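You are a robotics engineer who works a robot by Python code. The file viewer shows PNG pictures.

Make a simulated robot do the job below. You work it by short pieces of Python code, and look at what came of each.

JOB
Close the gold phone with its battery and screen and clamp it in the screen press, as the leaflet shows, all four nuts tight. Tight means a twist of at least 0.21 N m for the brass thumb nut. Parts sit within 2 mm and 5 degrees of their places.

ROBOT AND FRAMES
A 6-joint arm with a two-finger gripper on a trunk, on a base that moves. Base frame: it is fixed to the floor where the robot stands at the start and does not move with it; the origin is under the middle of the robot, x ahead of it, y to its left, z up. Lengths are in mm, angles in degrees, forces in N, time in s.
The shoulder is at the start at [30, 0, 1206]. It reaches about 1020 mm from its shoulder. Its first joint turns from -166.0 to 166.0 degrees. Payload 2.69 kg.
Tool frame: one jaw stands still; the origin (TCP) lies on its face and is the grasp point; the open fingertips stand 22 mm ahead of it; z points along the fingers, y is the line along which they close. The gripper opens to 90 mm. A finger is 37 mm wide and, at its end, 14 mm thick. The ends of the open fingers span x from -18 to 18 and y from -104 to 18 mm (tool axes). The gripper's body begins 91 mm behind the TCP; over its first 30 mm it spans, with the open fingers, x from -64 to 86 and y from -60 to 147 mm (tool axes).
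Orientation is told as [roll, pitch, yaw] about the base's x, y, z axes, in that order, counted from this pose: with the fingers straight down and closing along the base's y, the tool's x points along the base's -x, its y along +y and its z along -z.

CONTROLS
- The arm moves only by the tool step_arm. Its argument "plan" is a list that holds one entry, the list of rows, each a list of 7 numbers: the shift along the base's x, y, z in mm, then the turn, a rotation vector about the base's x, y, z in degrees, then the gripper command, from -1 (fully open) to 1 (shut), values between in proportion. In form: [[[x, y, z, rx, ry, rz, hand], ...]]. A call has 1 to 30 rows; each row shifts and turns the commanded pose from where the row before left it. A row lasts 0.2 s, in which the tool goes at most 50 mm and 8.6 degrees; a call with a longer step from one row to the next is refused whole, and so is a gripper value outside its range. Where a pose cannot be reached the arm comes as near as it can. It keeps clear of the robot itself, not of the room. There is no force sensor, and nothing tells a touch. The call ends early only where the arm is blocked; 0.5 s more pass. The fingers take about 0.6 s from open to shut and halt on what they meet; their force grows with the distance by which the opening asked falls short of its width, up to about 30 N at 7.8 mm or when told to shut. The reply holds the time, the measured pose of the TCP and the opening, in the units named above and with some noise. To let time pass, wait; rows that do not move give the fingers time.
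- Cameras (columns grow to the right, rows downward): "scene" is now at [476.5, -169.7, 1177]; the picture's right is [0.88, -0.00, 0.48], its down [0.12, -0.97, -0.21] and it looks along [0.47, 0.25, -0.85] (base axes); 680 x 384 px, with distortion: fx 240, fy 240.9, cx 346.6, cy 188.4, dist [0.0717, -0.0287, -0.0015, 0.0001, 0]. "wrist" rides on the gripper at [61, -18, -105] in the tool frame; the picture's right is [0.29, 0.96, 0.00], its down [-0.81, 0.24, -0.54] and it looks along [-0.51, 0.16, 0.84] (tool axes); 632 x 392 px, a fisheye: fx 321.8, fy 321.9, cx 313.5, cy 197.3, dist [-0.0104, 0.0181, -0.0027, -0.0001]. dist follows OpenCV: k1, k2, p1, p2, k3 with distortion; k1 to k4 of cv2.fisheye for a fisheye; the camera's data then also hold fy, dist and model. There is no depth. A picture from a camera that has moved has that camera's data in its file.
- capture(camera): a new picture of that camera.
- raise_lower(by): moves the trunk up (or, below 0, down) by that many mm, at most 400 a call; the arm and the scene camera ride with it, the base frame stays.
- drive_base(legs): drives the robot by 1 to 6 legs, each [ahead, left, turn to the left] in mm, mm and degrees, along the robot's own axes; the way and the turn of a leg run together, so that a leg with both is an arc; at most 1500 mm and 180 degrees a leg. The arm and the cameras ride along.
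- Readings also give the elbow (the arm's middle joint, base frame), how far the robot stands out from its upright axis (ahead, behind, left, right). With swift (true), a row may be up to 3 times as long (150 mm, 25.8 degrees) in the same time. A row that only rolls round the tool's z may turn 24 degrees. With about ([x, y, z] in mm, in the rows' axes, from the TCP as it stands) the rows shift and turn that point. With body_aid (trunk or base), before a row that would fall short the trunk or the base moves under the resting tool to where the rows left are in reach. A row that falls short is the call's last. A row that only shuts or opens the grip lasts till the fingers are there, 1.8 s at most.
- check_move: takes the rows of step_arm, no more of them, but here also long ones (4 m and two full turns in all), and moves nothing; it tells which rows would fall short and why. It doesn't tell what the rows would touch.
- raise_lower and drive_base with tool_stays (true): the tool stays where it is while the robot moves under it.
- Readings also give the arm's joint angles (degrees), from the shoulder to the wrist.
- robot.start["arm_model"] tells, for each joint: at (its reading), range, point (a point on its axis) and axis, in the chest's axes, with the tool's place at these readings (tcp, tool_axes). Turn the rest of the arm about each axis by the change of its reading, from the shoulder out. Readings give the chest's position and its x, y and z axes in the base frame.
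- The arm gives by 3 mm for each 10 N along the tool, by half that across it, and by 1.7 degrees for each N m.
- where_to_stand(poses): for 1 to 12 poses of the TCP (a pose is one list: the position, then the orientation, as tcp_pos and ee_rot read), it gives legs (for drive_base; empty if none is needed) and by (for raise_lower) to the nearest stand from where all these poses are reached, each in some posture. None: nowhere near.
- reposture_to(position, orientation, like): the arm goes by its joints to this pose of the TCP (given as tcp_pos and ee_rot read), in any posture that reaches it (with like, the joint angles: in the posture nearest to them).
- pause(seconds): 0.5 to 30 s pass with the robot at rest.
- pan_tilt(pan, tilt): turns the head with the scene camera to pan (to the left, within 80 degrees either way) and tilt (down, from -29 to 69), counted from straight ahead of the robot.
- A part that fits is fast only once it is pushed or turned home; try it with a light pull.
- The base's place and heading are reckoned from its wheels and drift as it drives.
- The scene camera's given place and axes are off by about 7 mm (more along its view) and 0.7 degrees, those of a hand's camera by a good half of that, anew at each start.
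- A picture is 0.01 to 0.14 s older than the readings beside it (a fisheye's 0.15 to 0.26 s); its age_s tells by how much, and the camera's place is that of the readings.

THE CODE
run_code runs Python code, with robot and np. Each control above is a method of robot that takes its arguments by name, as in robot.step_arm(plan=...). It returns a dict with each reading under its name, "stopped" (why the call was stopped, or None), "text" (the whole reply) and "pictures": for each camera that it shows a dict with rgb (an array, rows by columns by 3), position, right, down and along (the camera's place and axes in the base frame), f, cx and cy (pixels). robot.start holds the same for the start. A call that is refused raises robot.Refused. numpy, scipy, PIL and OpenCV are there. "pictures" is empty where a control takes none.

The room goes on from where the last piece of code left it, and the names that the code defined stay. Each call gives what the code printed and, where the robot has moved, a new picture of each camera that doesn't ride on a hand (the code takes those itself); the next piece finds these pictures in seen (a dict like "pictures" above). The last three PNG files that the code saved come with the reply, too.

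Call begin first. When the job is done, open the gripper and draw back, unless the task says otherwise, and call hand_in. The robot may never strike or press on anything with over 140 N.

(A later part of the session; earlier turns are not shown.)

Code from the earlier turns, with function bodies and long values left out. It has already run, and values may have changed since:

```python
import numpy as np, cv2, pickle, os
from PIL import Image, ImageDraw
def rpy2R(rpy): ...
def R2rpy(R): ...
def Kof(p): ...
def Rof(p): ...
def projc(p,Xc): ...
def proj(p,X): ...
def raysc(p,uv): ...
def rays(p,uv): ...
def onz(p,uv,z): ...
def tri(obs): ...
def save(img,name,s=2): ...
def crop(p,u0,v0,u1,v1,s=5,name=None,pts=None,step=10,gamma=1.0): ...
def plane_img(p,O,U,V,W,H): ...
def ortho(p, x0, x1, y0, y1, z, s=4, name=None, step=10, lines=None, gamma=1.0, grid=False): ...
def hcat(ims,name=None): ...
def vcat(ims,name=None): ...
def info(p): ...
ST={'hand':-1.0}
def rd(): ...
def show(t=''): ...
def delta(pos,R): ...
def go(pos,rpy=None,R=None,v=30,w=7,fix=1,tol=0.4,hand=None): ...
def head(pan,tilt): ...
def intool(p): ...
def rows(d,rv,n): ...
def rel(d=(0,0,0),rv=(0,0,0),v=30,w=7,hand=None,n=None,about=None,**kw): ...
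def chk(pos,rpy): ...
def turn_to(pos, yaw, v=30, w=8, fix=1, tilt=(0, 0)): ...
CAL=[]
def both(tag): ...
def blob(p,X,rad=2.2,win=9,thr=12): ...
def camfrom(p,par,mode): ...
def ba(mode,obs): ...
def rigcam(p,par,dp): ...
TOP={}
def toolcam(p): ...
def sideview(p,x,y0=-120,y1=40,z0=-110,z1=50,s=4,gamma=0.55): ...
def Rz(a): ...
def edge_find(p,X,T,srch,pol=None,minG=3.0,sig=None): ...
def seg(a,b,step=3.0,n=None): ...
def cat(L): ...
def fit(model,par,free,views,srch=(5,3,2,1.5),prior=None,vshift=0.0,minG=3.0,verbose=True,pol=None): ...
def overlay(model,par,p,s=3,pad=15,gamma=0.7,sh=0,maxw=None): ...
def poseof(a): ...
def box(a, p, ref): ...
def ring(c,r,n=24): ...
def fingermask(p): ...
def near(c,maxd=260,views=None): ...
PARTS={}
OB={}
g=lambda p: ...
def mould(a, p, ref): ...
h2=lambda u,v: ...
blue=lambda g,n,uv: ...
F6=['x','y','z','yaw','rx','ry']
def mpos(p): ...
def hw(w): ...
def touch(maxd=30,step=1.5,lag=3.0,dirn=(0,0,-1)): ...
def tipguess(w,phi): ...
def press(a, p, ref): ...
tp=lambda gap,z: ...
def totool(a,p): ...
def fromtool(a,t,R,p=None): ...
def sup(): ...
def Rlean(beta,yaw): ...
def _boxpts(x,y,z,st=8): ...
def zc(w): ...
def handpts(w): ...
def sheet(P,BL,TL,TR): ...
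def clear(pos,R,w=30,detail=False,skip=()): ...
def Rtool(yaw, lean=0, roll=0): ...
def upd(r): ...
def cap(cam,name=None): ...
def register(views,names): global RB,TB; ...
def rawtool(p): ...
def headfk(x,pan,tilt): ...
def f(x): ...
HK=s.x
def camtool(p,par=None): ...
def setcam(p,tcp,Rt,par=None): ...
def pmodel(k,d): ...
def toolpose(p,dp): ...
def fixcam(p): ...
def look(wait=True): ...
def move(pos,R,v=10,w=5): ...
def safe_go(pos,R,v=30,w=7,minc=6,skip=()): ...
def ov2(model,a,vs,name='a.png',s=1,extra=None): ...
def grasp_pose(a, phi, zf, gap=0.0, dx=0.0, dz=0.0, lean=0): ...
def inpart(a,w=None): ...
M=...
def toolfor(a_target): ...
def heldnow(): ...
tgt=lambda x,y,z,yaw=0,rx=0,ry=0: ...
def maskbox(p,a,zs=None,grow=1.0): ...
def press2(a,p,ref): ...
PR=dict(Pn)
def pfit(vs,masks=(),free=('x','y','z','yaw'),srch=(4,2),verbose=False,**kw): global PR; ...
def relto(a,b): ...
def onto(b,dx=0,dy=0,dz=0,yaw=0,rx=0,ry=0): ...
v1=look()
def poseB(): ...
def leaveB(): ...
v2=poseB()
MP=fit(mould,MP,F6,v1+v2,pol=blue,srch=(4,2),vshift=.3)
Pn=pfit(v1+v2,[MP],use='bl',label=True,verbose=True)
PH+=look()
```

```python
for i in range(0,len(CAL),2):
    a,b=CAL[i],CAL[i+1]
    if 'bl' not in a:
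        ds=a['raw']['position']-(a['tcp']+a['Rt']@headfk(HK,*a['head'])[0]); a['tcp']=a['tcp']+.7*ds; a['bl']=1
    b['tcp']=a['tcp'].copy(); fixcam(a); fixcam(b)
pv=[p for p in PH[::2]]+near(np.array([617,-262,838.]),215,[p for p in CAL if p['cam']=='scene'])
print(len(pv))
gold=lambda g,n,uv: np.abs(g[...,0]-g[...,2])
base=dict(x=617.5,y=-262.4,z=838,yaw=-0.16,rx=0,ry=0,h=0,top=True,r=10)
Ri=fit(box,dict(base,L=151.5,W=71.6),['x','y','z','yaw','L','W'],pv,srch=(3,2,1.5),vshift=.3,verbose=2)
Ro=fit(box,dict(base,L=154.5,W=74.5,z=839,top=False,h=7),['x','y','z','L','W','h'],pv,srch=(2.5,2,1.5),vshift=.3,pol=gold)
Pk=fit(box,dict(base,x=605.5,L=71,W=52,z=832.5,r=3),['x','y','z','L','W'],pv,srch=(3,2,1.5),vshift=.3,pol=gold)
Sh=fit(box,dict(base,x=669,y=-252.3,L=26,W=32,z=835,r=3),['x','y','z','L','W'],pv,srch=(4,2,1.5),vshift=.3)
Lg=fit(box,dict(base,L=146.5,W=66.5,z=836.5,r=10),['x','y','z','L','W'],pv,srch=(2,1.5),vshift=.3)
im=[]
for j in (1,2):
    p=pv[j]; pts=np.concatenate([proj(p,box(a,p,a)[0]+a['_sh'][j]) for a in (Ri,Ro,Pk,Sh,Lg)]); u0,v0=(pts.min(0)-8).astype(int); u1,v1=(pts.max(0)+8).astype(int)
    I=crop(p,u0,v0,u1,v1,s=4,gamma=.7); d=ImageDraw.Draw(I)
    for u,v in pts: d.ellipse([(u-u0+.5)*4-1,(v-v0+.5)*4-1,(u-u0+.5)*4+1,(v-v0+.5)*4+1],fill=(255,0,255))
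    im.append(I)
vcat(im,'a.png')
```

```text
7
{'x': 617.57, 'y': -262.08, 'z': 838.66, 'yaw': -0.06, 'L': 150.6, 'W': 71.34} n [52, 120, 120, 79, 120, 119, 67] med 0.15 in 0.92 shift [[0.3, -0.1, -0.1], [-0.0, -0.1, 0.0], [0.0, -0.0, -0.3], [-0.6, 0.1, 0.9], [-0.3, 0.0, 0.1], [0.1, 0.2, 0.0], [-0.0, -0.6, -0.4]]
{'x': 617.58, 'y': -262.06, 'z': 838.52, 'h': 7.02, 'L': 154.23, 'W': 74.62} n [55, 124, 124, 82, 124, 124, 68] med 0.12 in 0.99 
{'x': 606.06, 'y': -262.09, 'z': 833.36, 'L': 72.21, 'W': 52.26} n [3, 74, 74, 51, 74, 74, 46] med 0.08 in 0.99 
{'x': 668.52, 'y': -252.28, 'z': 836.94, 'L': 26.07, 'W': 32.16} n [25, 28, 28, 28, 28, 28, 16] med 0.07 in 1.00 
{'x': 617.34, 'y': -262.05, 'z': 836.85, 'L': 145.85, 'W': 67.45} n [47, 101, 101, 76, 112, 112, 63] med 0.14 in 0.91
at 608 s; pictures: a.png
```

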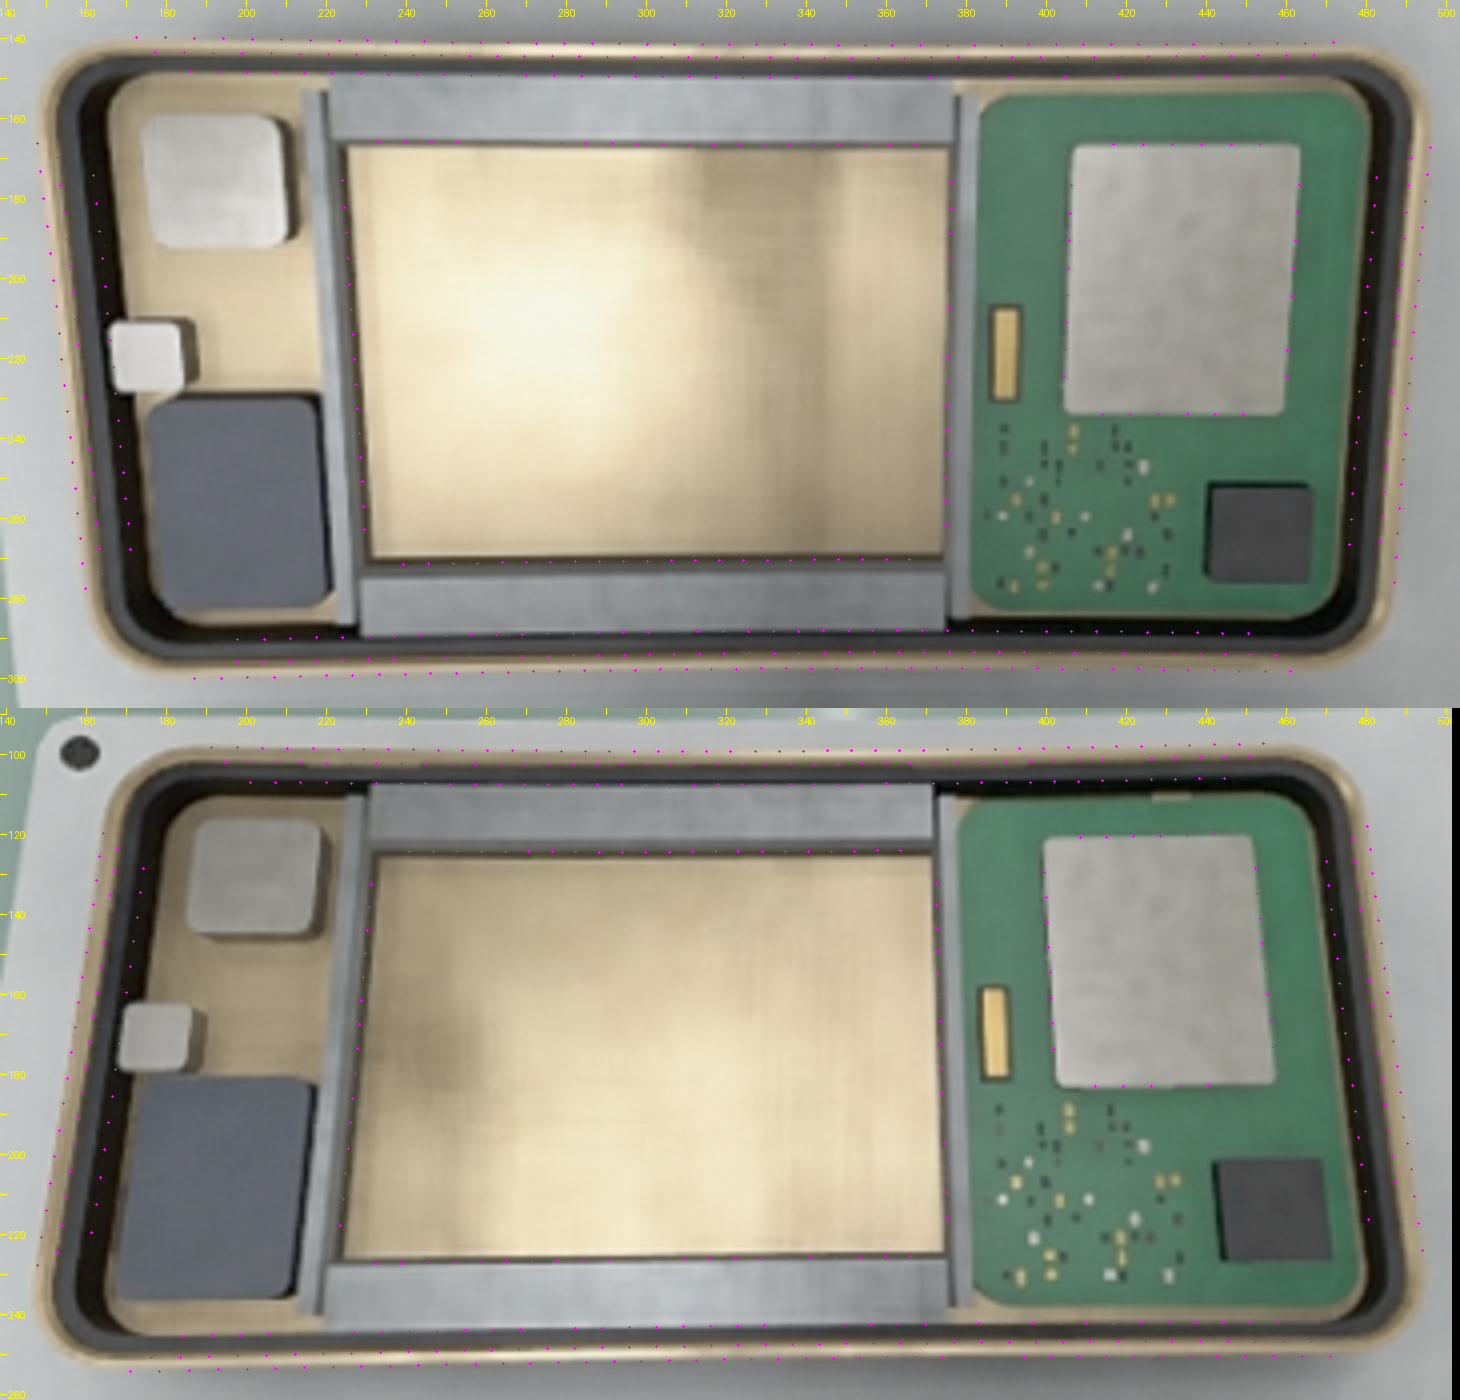

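```python
src11=r'''
from scipy.optimize import fsolve
def gsolve(W,zf,dc):
    def f(x):
        ph=np.radians(x[0]); w=x[1]
        return [(w+7)*np.sin(ph)+(zc(w)-zf)*np.cos(ph)-dc, (zf-zc(w))*np.sin(ph)+(w+7)*np.cos(ph)-np.sqrt(49-min(dc,0)**2)-W]
    return fsolve(f,[8,W])
def sub(a,dx,dy,dz,L,W,r=3,**k):
    c,R=poseof(a); q=c+R@[dx,dy,dz]; return dict(a,x=q[0],y=q[1],z=q[2],L=L,W=W,r=r,top=True,**k)
def phone(a,p,ref):
    out=[]; use=a.get('use','rps')
    for ch,args in (('r',(0,0,0,150.8,71.35,10)),('p',(-11.5,0,-5.3,72.0,52.1,3)),('s',(50.95,9.85,-1.7,26.07,32.16,3))):
        if ch in use: out.append(box(sub(a,*args),p,sub(ref,*args)))
    return cat(out)
def descend(a,model,posefn,dzs,free=('x','y','z','yaw'),tol=1.3,pol=None,stall=1.8,prior=None,masks=()):
    for dz in dzs:
        pos,R=posefn(a); move(pos+[0,0,dz],R,v=5 if dz<20 else 12)
        vs=look(); mv=vs
        for m in masks: mv=[maskbox(p,m) for p in mv]
        a=fit(model,a,list(free),mv,pol=pol,srch=(4,2),verbose=False,prior=prior or dict(z=.4,yaw=.1,x=3,y=3))
        pos,R=posefn(a); err=ST['pos']-pos-[0,0,dz]; print(dz,'err',err,*inpart(a),ST['w'])
        if dz<8 and (max(abs(err[:2]))>tol+.6 or err[2]>stall): print('halt'); break
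    return a,vs
'''
open('lib11.py','w').write(src11); exec(src11)
PHN=dict(x=617.57,y=-262.08,z=838.66,yaw=-0.06,rx=0,ry=0,L=154.2,W=74.3,h=7.2,hw=0.5)
phi,wc=gsolve(74.3,15.5,0.8); print(phi,wc)
pf=lambda a:grasp_pose(a,phi,15.5,gap=2.2)
rel([0,0,40]); rel(hand=hw(wc+3.6),n=4); head(0,18)
pos,R=pf(PHN); safe_go(pos+[0,0,60],R)
PHN,vs=descend(PHN,phone,pf,(25,14,9,5,2.5,0))
ov2(phone,PHN,vs)
```

```text
7.688098439620313 73.67621939125483
25 err [-0.08 -1.08  0.91] fixtip [-0.1, 39.2, 19.5] capsule [0.4, -47.0, 25.9] relrot [7.8, 0.1, 0.3] 77.5
14 err [ 0.46 -0.42  0.37] fixtip [0.6, 39.7, 7.9] capsule [0.3, -46.4, 15.0] relrot [7.4, -0.3, -0.2] 77.5
9 err [ 0.34 -0.38  0.14] fixtip [0.3, 39.9, 2.7] capsule [0.0, -46.3, 9.0] relrot [7.9, 0.2, -0.2] 77.5
5 err [-0.5   0.83 -0.22] fixtip [-0.4, 40.9, -1.7] capsule [-0.0, -45.2, 5.4] relrot [7.4, -0.2, 0.3] 77.5
2.5 err [ 0.42 -0.62 -0.01] fixtip [0.3, 39.6, -4.0] capsule [0.3, -46.6, 2.6] relrot [7.7, 0.2, -0.0] 77.5
0 err [-0.19 -0.01 -0.02] fixtip [-0.3, 40.3, -6.5] capsule [-0.2, -45.9, -0.0] relrot [7.8, 0.2, 0.0] 77.5
at 621 s; pictures: scene, a.png
```

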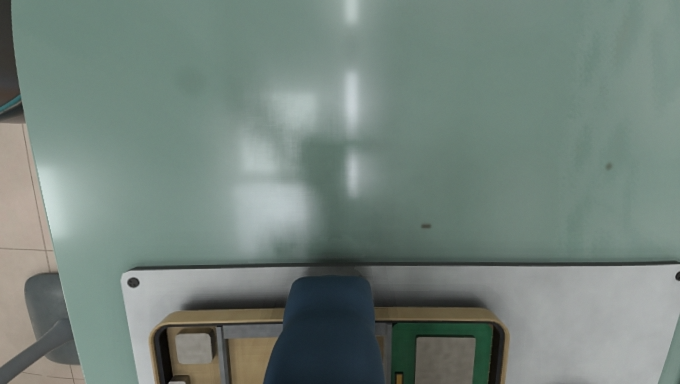

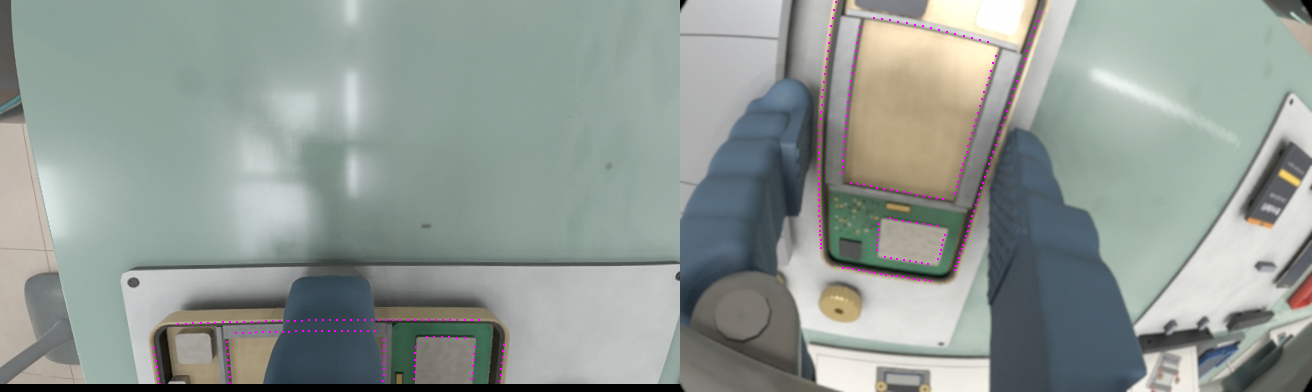

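```python
rel([0,-1.0,-0.3],n=1)
rel(hand=hw(68.5),n=4); show()
rel([0,0,10],v=2.5); vs=look(); show()
A=fit(phone,dict(PHN,z=PHN['z']+10,y=PHN['y']+1),F6,vs,srch=(6,4,2)); print(inpart(A))
HELD=dict(a=A,tR=totool(A,vs[0]))
rel([0,0,50],v=10); vs=look()
A=fit(phone,heldnow(),F6,vs,srch=(3,2)); print(inpart(A)); HELD=dict(a=A,tR=totool(A,vs[0]))
ov2(phone,A,vs)
```

```text
pos [ 617.89 -225.45  854.49] rpy [ 7.8  -0.4  -0.12] w 72.3 q [41.3, 28.7, 0.0, 120.4, 10.3, 36.2, -49.8] t 622.7
 pos [ 617.6  -225.99  863.75] rpy [ 7.9  -0.1  -0.22] w 72.3 q [41.3, 27.7, 0.0, 120.1, 10.1, 37.6, -49.5] t 624.1
{'x': 618.32, 'y': -261.03, 'z': 847.84, 'yaw': -0.12, 'rx': 1.79, 'ry': 0.11} n [66, 159] med 0.43 in 0.71 
('fixtip', [-0.7, 37.9, -7.1], 'capsule', [-0.9, -42.7, 0.5], 'relrot', [6.1, -0.2, -0.1])
{'x': 617.58, 'y': -260.19, 'z': 897.8, 'yaw': -0.15, 'rx': 1.61, 'ry': 0.12} n [66, 159] med 0.40 in 0.70 
('fixtip', [-0.8, 37.9, -7.0], 'capsule', [-0.9, -42.7, 0.3], 'relrot', [6.3, -0.2, -0.1])
at 626 s; pictures: scene, a.png
```

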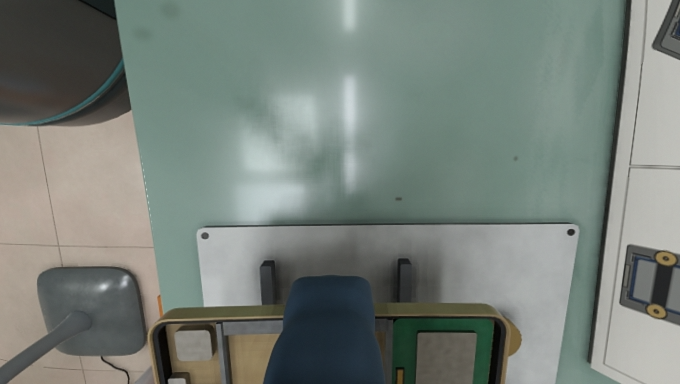

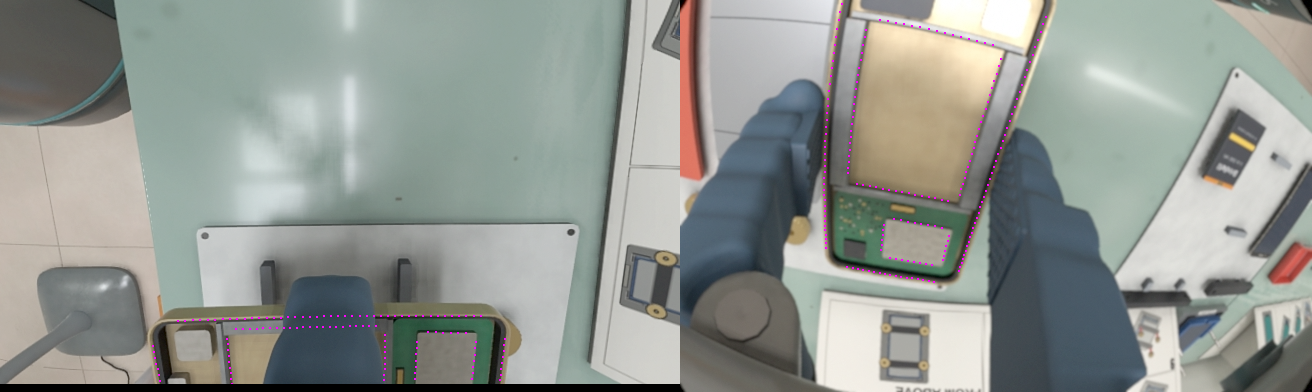

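```python
for use in ('rps','ps'):
    A2=fit(phone,dict(A,use=use),F6,vs[1:],srch=(3,2,1.5)); print(inpart(A2))
def phone2(a,p,ref):
    if p['cam']=='wrist': return phone(a,p,ref)
    return cat([phone(dict(a,use='s'),p,ref),box(dict(sub(a,0,0,0,150.8,71.35,10),skip=((1,1),(1,-1))),p,sub(ref,0,0,0,150.8,71.35,10))])
A2=fit(phone2,dict(A,use='rps'),F6,vs,srch=(3,2,1.5)); print(inpart(A2))
HELD=dict(a=A2,tR=totool(A2,vs[0]))
safe_go(*toolfor(tgt(680,-50,915,0)),v=25); safe_go(*toolfor(tgt(720,195,915,0)),v=25); safe_go(*toolfor(tgt(911.3,195.5,905,0)),v=20)
move(*toolfor(tgt(911.3,195.5,875,0)),v=8)
vs=look(); A=fit(phone2,heldnow(),F6,vs,srch=(3,2,1.5)); print(inpart(A)); HELD=dict(a=A,tR=totool(A,vs[0]))
MP=fit(mould,MP,['x','y','z','yaw'],[maskbox(p,A) for p in vs],pol=blue,srch=(4,2)); print(relto(A,MP))
pfit(vs,[A],use='bls',label=False); print(relto(MP,PR))
ov2(mould,MP,vs)
```

```text
{'x': 617.65, 'y': -259.54, 'z': 897.45, 'yaw': -0.53, 'rx': 0.66, 'ry': -0.01} n [142] med 0.31 in 0.69 
('fixtip', [-1.1, 37.3, -6.1], 'capsule', [-0.7, -43.4, -0.1], 'relrot', [7.2, -0.1, 0.3])
{'x': 617.66, 'y': -259.88, 'z': 896.49, 'yaw': 0.02, 'rx': 1.71, 'ry': -1.57} n [102] med 0.19 in 0.87 
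('fixtip', [-0.9, 37.6, -5.8], 'capsule', [-1.1, -43.0, 1.7], 'relrot', [6.2, 1.5, -0.3])
{'x': 617.57, 'y': -259.69, 'z': 897.86, 'yaw': -0.32, 'rx': 1.71, 'ry': 0.2} n [33, 148] med 0.37 in 0.71 
('fixtip', [-0.8, 37.4, -7.2], 'capsule', [-0.7, -43.2, 0.3], 'relrot', [6.2, -0.3, 0.1])
{'x': 909.95, 'y': 193.22, 'z': 875.07, 'yaw': -0.3, 'rx': 0.45, 'ry': 0.11} n [33, 135] med 0.26 in 0.80 
('fixtip', [-0.8, 37.3, -7.3], 'capsule', [-0.9, -43.2, 0.8], 'relrot', [5.7, -0.3, -0.0])
{'x': 911.2, 'y': 195.6, 'z': 841.61, 'yaw': 0.2} n [66, 0] med 0.14 in 0.94 
(array([-1.28, -2.47, 33.45]), array([ 0.62,  0.06, -0.5 ]))
(array([ 0.39, -0.08,  8.89]), array([-0.16,  0.05,  0.18]))
at 636 s; pictures: scene, a.png
```

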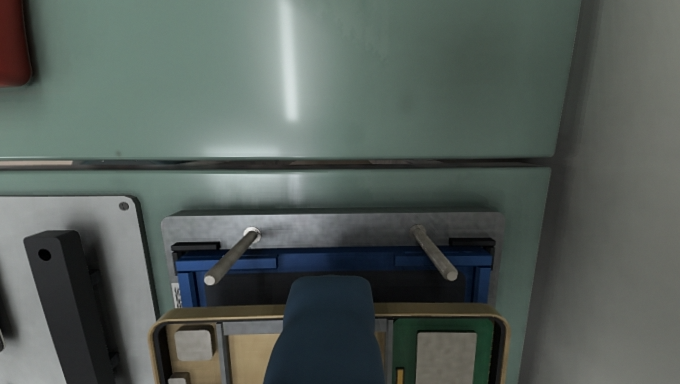

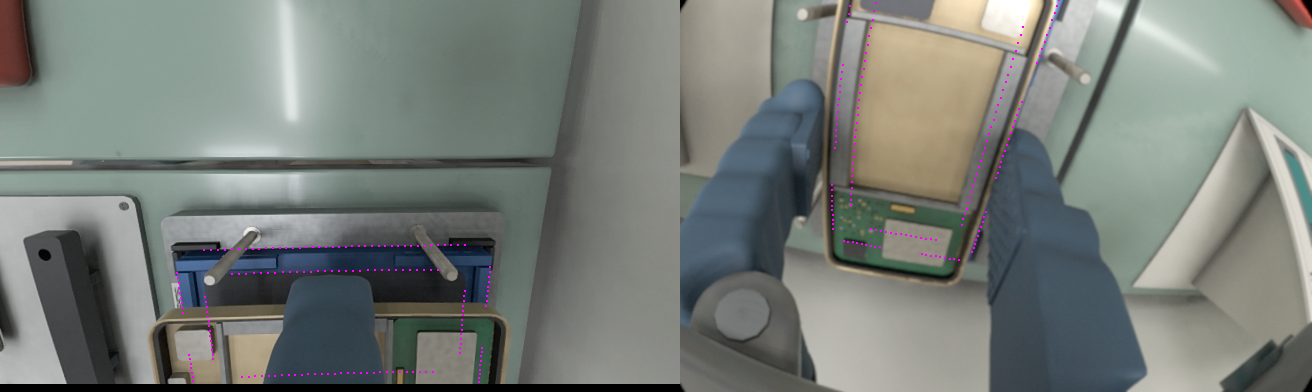

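```python
Ah=heldnow(); HELD=dict(a=Ah,tR=totool(dict(Ah,rx=Ah['rx']-1.0),vs[0]))
for dz in (16,9,5.5,3,0.4):
    move(*toolfor(onto(MP,dz=7.2+dz)),v=4); vs=look(); Ah=heldnow()
    pfit(vs,[Ah],use='bls',label=False)
    MP=fit(mould,MP,['x','y','z','yaw'],[maskbox(p,Ah) for p in vs],pol=blue,srch=(4,2),prior=dict(z=.4,yaw=.1,x=2,y=2),verbose=False)
    d,r_=relto(Ah,MP); print(dz,d-[0,0,7.2],r_,ST['w'],'| vs press',relto(Ah,PR)[0])
    if dz<6 and (max(abs(d[:2]))>1.2 or d[2]-7.2-dz>1.8): break
ov2(mould,MP,vs)
```

```text
16 [-1.16  1.09 15.73] [ 0.12 -0.34 -0.09] 72.3 | vs press [-0.48  0.89 31.28]
9 [ 1.27 -0.71  7.95] [ 0.72 -0.24 -0.19] 72.3 | vs press [ 1.97 -0.53 24.19]
5.5 [-0.37  0.35  5.7 ] [0.12 0.25 0.38] 72.3 | vs press [ 0.2   0.35 21.87]
3 [ 0.85 -0.16  2.67] [ 0.02 -0.04 -0.11] 72.3 | vs press [ 1.15 -0.07 19.13]
0.4 [-0.18 -0.45  0.92] [ 0.12 -0.04 -0.18] 72.3 | vs press [ 0.05 -0.33 17.3 ]
at 641 s; pictures: scene, a.png
```

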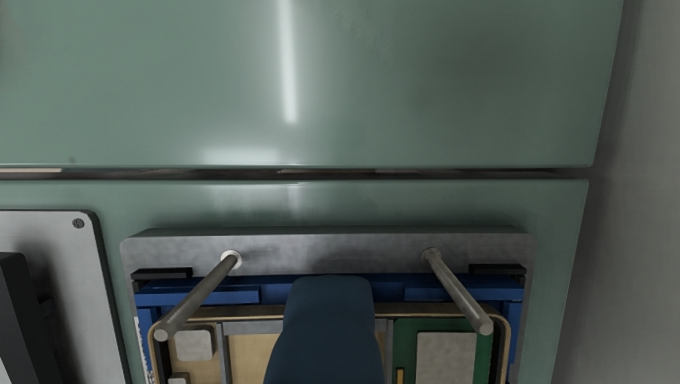

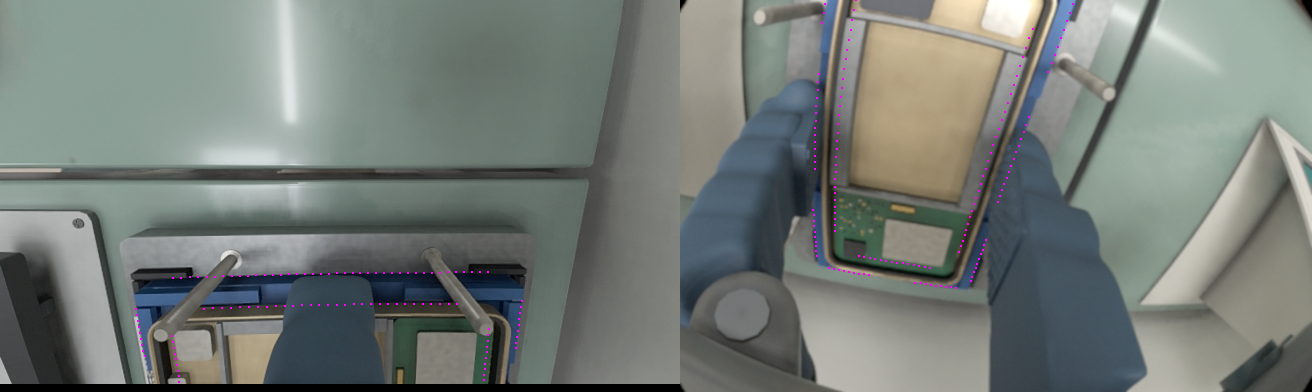

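```python
rel([0,0.3,-0.9],n=1); show()
rel(hand=hw(80),n=4); show()
rel([0,1.2,1.5],n=2); rel([0,0,12],v=3); rel([0,0,55],v=12)
safe_go([905,222,935],Rtool(0)); head(0,22); v1=look()
v2=poseB()
PP_=dict(PHN,**onto(MP,dz=7.2))
PP_=fit(phone,PP_,F6,[v2[0],v2[1],v1[1]],srch=(4,2,1.5),vshift=.3)
MP=fit(mould,dict(MP,use='o'),['x','y','z','yaw'],[maskbox(p,PP_) for p in [v2[0],v2[1],v1[1]]],pol=blue,srch=(3,2),vshift=.3)
print(relto(PP_,MP))
overlay(phone,PP_,v2[0],s=3,pad=50).save('a.png')
```

```text
pos [909.75 230.94 865.79] rpy [ 6.6  -0.4   0.18] w 72.3 q [-14.0, 48.2, 0.0, 78.7, 8.1, 51.3, 8.7] t 641.0
 pos [909.8  229.61 864.69] rpy [ 6.6  -0.2   0.18] w 80.0 q [-14.0, 48.3, 0.0, 78.5, 8.1, 51.4, 8.7] t 642.4
{'x': 912.25, 'y': 195.52, 'z': 849.3, 'yaw': -0.04, 'rx': 0.02, 'ry': 1.88} n [222, 183, 163] med 0.39 in 0.75 
{'x': 911.46, 'y': 194.99, 'z': 841.78, 'yaw': 0.06} n [104, 47, 62] med 0.16 in 0.79 
(array([0.79, 0.5 , 7.53]), array([ 0.19,  1.83, -0.09]))
at 655 s; pictures: scene, a.png
```

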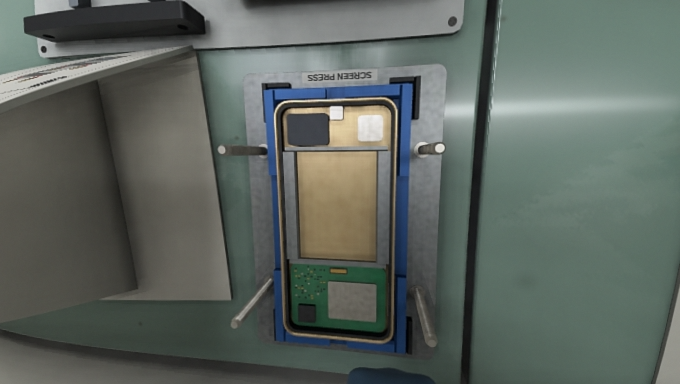

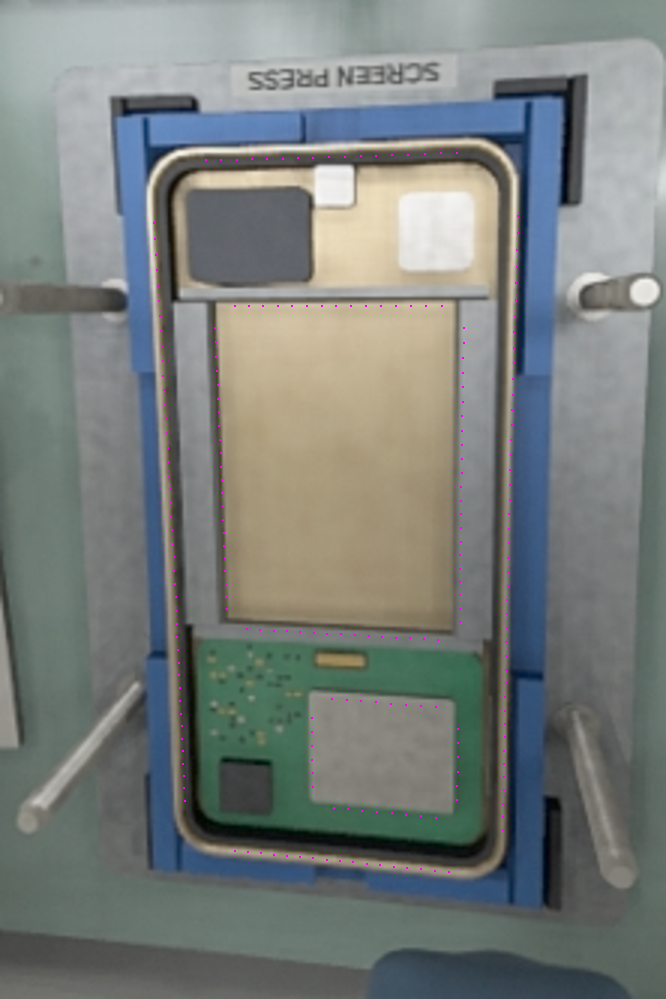

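```python
def phone_o(a,p,ref):
    # outer rim + pocket floor, both picked by the gold colour
    return cat([box(dict(sub(a,0,0,-0.15,154.2,74.5,10),top=False,h=7),p,dict(sub(ref,0,0,-0.15,154.2,74.5,10),h=7)),phone(dict(a,use='p'),p,ref)])
for z0 in (849,850.5):
    A=dict(PHN,**onto(MP,dz=z0-MP['z'])); A['x']-=0.3
    A=fit(phone_o,A,['x','y','z','yaw'],[v2[0],v2[1],v1[1]],srch=(4,2,1.5),vshift=.3,pol=gold)
    A=fit(phone_o,A,F6,[v2[0],v2[1],v1[1]],srch=(2,1.5),vshift=.3,pol=gold,verbose=2); print(relto(A,MP))
A3=fit(phone,A,F6,[v2[0],v2[1],v1[1]],srch=(1.5,1.5),vshift=.3); print(relto(A3,MP))
hcat([overlay(phone_o,A,v2[0],s=3,pad=30,sh=A['_sh'][0]),overlay(phone_o,A,v1[1],s=3,pad=30,sh=A['_sh'][2])],'a.png')
crop(v1[0],190,130,490,300,s=4,gamma=.7,name='b.png')
```

```text
{'x': 911.35, 'y': 194.43, 'z': 849.17, 'yaw': 0.11} n [198, 176, 153] med 0.20 in 0.84 
{'x': 911.35, 'y': 194.45, 'z': 849.14, 'yaw': 0.11, 'rx': -0.14, 'ry': -0.03} n [198, 176, 153] med 0.20 in 0.84 shift [[-0.9, 0.0, -0.4], [0.1, 0.5, 1.3], [-0.0, -0.0, 0.0]]
(array([-0.12, -0.56,  7.36]), array([ 0.02, -0.08,  0.05]))
{'x': 911.35, 'y': 194.43, 'z': 849.17, 'yaw': 0.11} n [198, 176, 153] med 0.20 in 0.84 
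{'x': 911.35, 'y': 194.45, 'z': 849.14, 'yaw': 0.11, 'rx': -0.14, 'ry': -0.03} n [198, 176, 153] med 0.20 in 0.84 shift [[-0.9, 0.0, -0.4], [0.1, 0.5, 1.3], [-0.0, -0.0, 0.0]]
(array([-0.12, -0.56,  7.36]), array([ 0.02, -0.08,  0.05]))
{'x': 910.72, 'y': 194.86, 'z': 847.23, 'yaw': 0.42, 'rx': -1.3, 'ry': -0.73} n [205, 201, 162] med 0.40 in 0.72 
(array([-0.74, -0.14,  5.45]), array([-1.14, -0.78,  0.35]))
at 655 s; pictures: a.png, b.png
```

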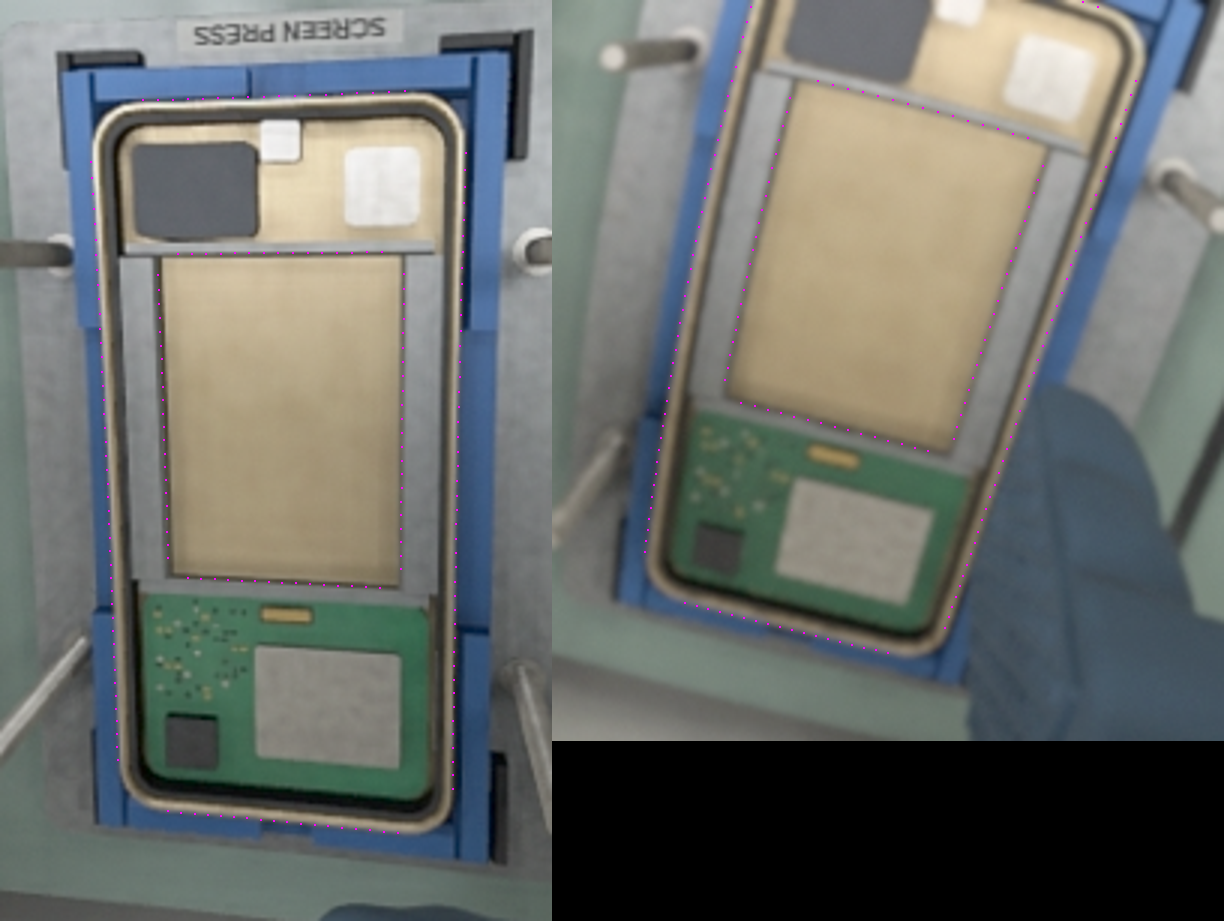

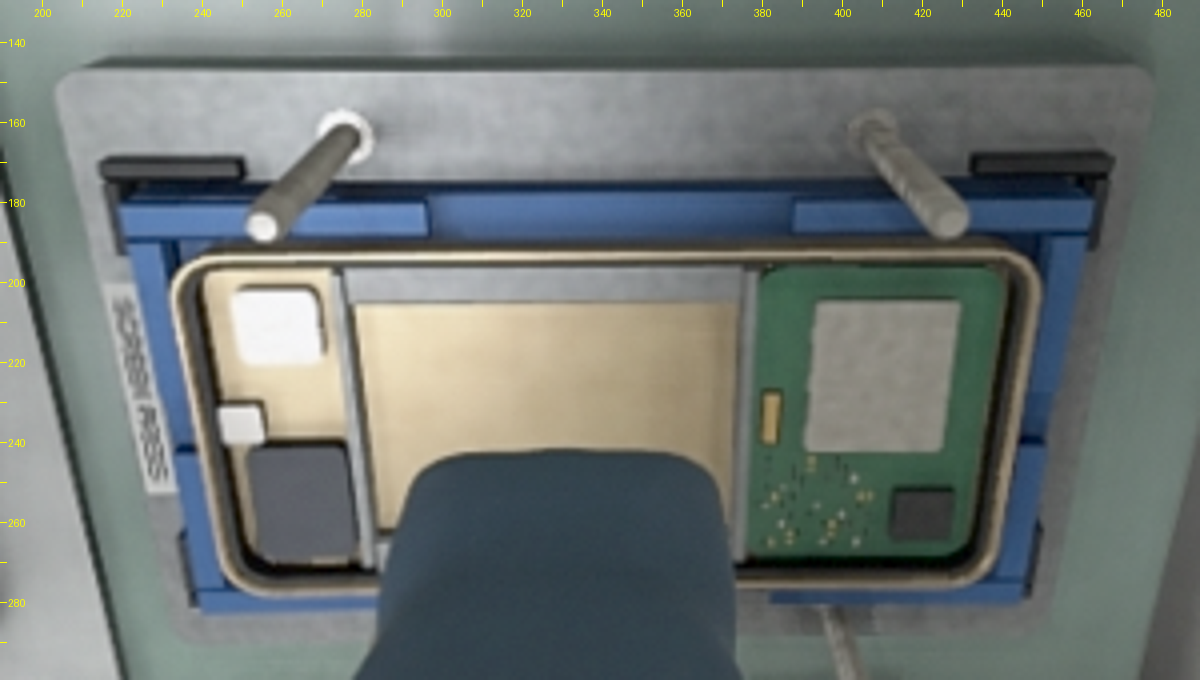

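```python
PHP=dict(A,rx=0,ry=0)
leaveB(); safe_go([640,-60,920],Rtool(0)); head(0,12)
safe_go([590,-60,880],Rtool(0)); b1=look()
safe_go([600,50,885],Rtool(0)); head(0,22); b2=look()
bv=[b1[0],b2[0],OB['m1'],OB['m2'],TOP['bat'][0],TOP['mould'][0]]
for p in (OB['m1'],OB['m2']): fixcam(p)
BT=dict(x=583.1,y=-0.3,z=836,yaw=0,rx=0,ry=0,L=70,W=50,h=4.5,r=3,top=True)
BT=fit(box,BT,['x','y','z','yaw','L','W'],bv,vshift=.3,srch=(3,2,1.5),verbose=2)
St=fit(box,sub(BT,-11,0,0,4.6,44,r=1),['x','y','z','L','W'],bv,vshift=.3,srch=(4,2,1.5),pol=gold)
Og=fit(box,dict(sub(BT,33,0,0,4,50,r=1),skip=((1,1),(1,-1))),['x','z','L'],bv,vshift=.3,srch=(3,2,1.5),pol=gold)
hcat([overlay(box,BT,b1[0],s=3,pad=30),overlay(box,BT,b2[1],s=3,pad=30)],'a.png')
```

```text
{'x': 583.31, 'y': 0.2, 'z': 836.77, 'yaw': -0.15, 'L': 69.49, 'W': 49.7} n [70, 10, 64, 31, 70, 69] med 0.12 in 0.98 shift [[0.1, -0.0, 0.0], [-0.0, 0.0, -0.0], [0.0, 0.1, -0.7], [-0.0, -0.4, 0.0], [-0.1, -0.4, 0.4], [0.0, 0.0, -0.1]]
{'x': 572.13, 'y': -0.29, 'z': 836.08, 'L': 5.76, 'W': 44.8} n [34, 0, 34, 3, 34, 34] med 0.10 in 1.00 
{'x': 616.09, 'z': 836.25, 'L': 4.49} n [32, 0, 32, 32, 32, 32] med 0.24 in 0.91
at 667 s; pictures: scene, a.png
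```

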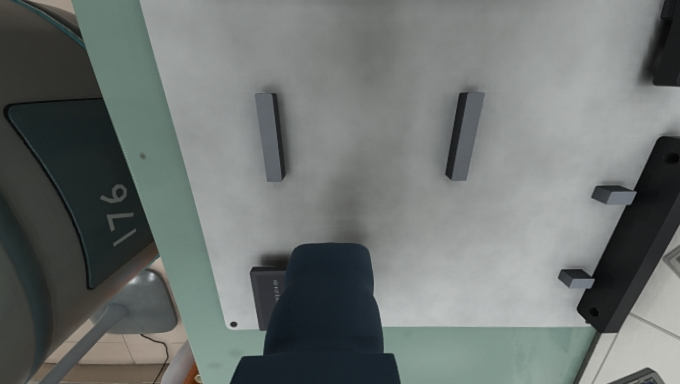

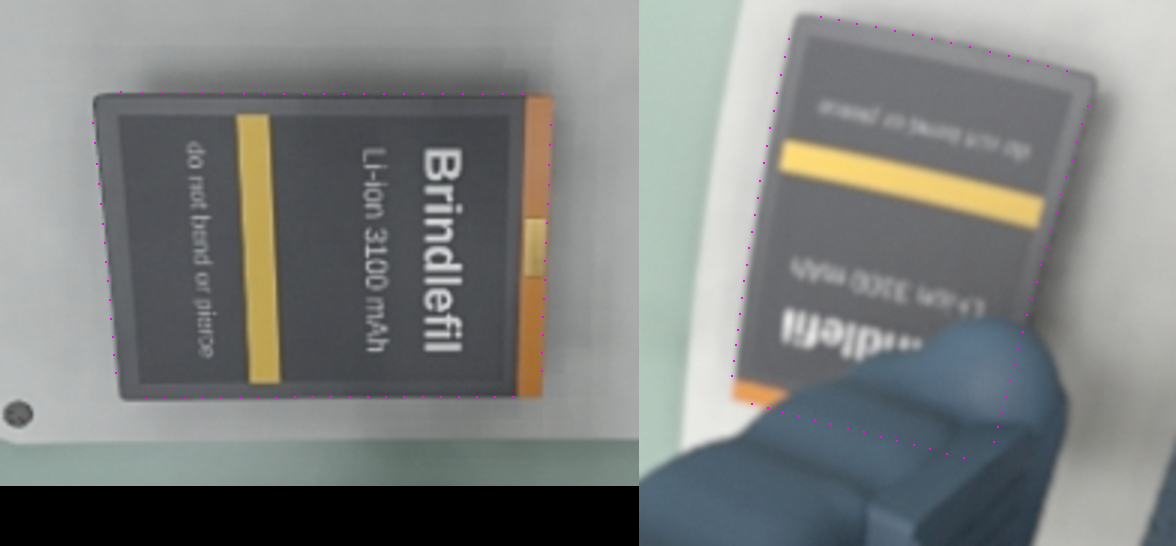

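```python
def batt(a,p,ref):
    return cat([box(dict(a,top=True),p,ref),box(sub(a,-11.1,0,0,5.7,44.7,r=1),p,sub(ref,-11.1,0,0,5.7,44.7,r=1))])
BT=dict(BT,x=583.2,y=-0.1,z=836.1,L=69.9,W=50.0)
phi,wc=gsolve(50,18.3,-0.6); print(phi,wc)
pf=lambda a:grasp_pose(a,phi,18.3,gap=2.0)
rel([0,0,15]); rel(hand=hw(wc+6),n=4); head(0,18)
pos,R=pf(BT); safe_go(pos+[0,0,35],R)
BT,vs=descend(BT,batt,pf,(15,6,2.5,0,0))
ov2(batt,BT,vs)
```

```text
6.939020745225374 49.48443099360744
15 err [-0.81 -0.18 -0.19] fixtip [-0.8, 27.3, 11.1] capsule [-0.6, -35.6, 15.3] relrot [7.0, 0.0, 0.2] 54.9
6 err [-0.56 -0.11  0.44] fixtip [-0.5, 27.3, 2.8] capsule [-0.8, -35.5, 7.1] relrot [6.9, 0.0, -0.3] 54.9
2.5 err [ 0.28 -0.5  -0.55] fixtip [0.2, 26.9, -1.7] capsule [0.5, -35.9, 2.6] relrot [6.9, 0.1, 0.2] 54.9
0 err [-0.23  0.09  0.79] fixtip [-0.1, 27.6, -2.9] capsule [-0.3, -35.3, 1.2] relrot [7.1, -0.3, -0.2] 54.9
0 err [ 0.79 -0.58 -0.32] fixtip [0.7, 26.8, -4.0] capsule [0.8, -36.1, 0.5] relrot [6.7, 0.2, 0.0] 54.9
at 677 s; pictures: scene, a.png
```

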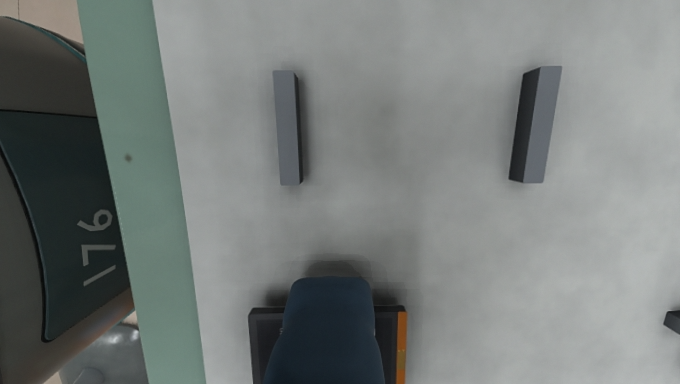

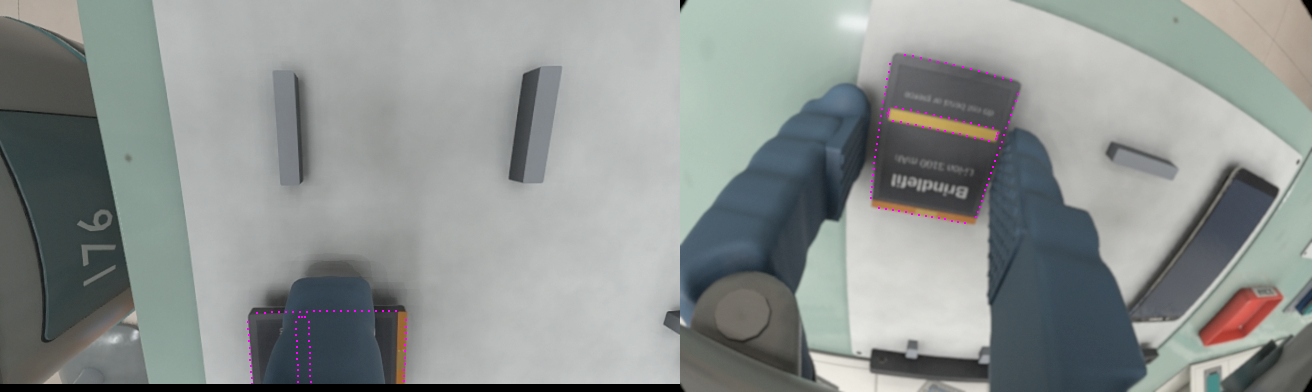

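```python
rel([0,-0.6,0],n=1)
rel(hand=hw(45.8),n=4); show()
rel([0,0,10],v=2.5); vs=look(); show()
A=fit(batt,dict(BT,z=BT['z']+10,y=BT['y']+1),F6,vs,srch=(6,4,2,1.5)); print(inpart(A))
HELD=dict(a=A,tR=totool(A,vs[0]))
rel([0,0,50],v=10); vs=look()
A=fit(batt,heldnow(),F6,vs,srch=(3,2,1.5)); print(inpart(A)); HELD=dict(a=A,tR=totool(A,vs[0]))
hcat([overlay(batt,A,vs[0],s=3,pad=30),overlay(batt,A,vs[1],s=3,pad=30)],'a.png')
```

```text
pos [584.49  25.19 857.39] rpy [ 5.9   0.3  -0.32] w 46.8 q [8.1, 16.3, 0.0, 144.0, 16.3, 21.4, -23.1] t 678.4
 pos [583.5   25.16 863.57] rpy [ 6.7   0.3  -0.22] w 45.8 q [8.6, 15.2, 0.0, 143.9, 17.1, 23.0, -24.3] t 679.8
{'x': 584.21, 'y': 2.34, 'z': 847.18, 'yaw': -3.49, 'rx': -8.79, 'ry': 3.75} n [0, 29] med 0.20 in 0.93 
('fixtip', [-2.0, 25.9, -1.7], 'capsule', [0.8, -27.9, -5.0], 'relrot', [15.3, -3.9, 2.7])
{'x': 582.76, 'y': -1.13, 'z': 904.12, 'yaw': -7.31, 'rx': 23.03, 'ry': -26.64} n [2, 18] med 0.26 in 0.65 
('fixtip', [-7.8, 23.5, -20.6], 'capsule', [0.2, -25.1, 1.3], 'relrot', [-15.7, 27.6, -4.1])
at 682 s; pictures: scene, a.png
```

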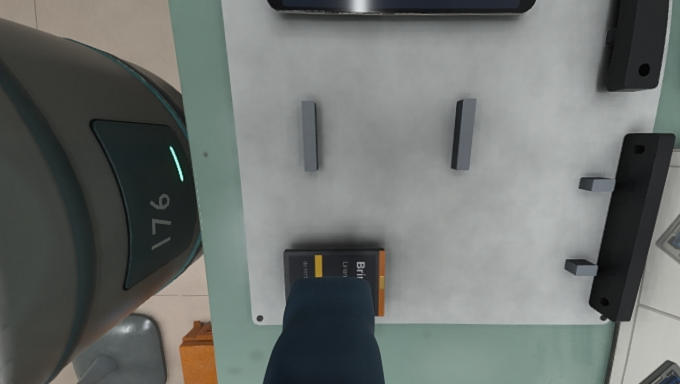

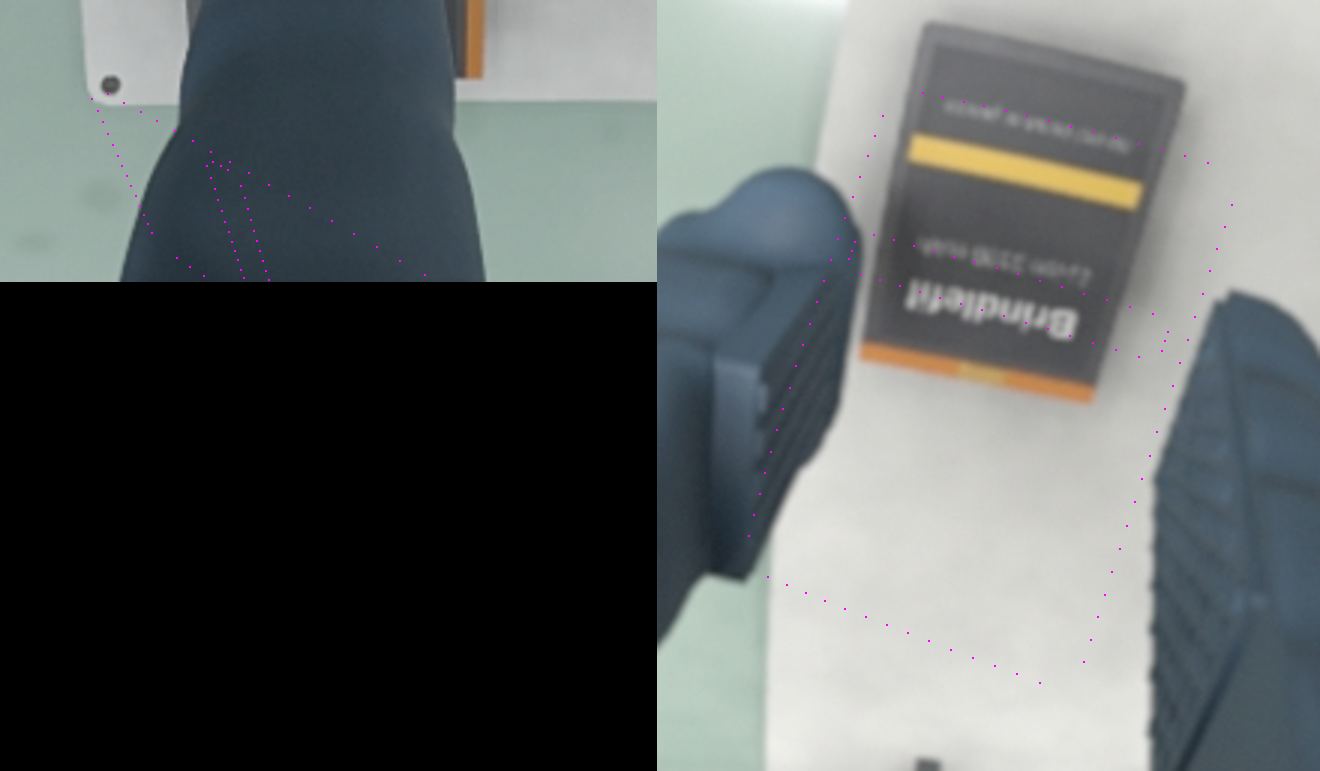

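```python
safe_go([660,-120,930],Rtool(0))
FT=[]
for w_,hd in ((50,(-28,36)),(50,(32,36)),(25,(-28,36)),(25,(32,36))):
    rel(hand=hw(w_),n=3); head(*hd); FT.append(look())
head(0,18)
ims=[crop(FT[0][0],0,170,340,384,s=2,gamma=.5),crop(FT[1][0],340,170,680,384,s=2,gamma=.5),crop(FT[2][0],0,170,340,384,s=2,gamma=.5),crop(FT[3][0],340,170,680,384,s=2,gamma=.5)]
vcat([hcat(ims[:2]),hcat(ims[2:])],'a.png')
def sphere_pts(p,c,r):
    t,Rc=intool(p); q=dict(p); q['position']=t; q['right'],q['down'],q['along']=Rc.T
    d=np.array(c,float)-t; D=np.linalg.norm(d); d/=D; e1=np.cross(d,[1,0,0]); e1/=np.linalg.norm(e1); e2=np.cross(d,e1); a=np.linspace(0,2*np.pi,30)
    return proj(q,t+d*(D-r*r/D)+r*np.sqrt(1-r*r/D/D)*(np.cos(a)[:,None]*e1+np.sin(a)[:,None]*e2))
ims=[]
for i in (0,2):
    p=FT[i][1]; w_=p['w']; pts=np.concatenate([sphere_pts(p,[x_,-w_-7,zc(w_)],7) for x_ in(11,-11)])
    ims.append(crop(p,110 if i==0 else 170,70,230 if i==0 else 290,230,s=5,gamma=.55,pts=pts))
hcat(ims,'b.png')
```

```text
at 696 s; pictures: scene, a.png, b.png
```

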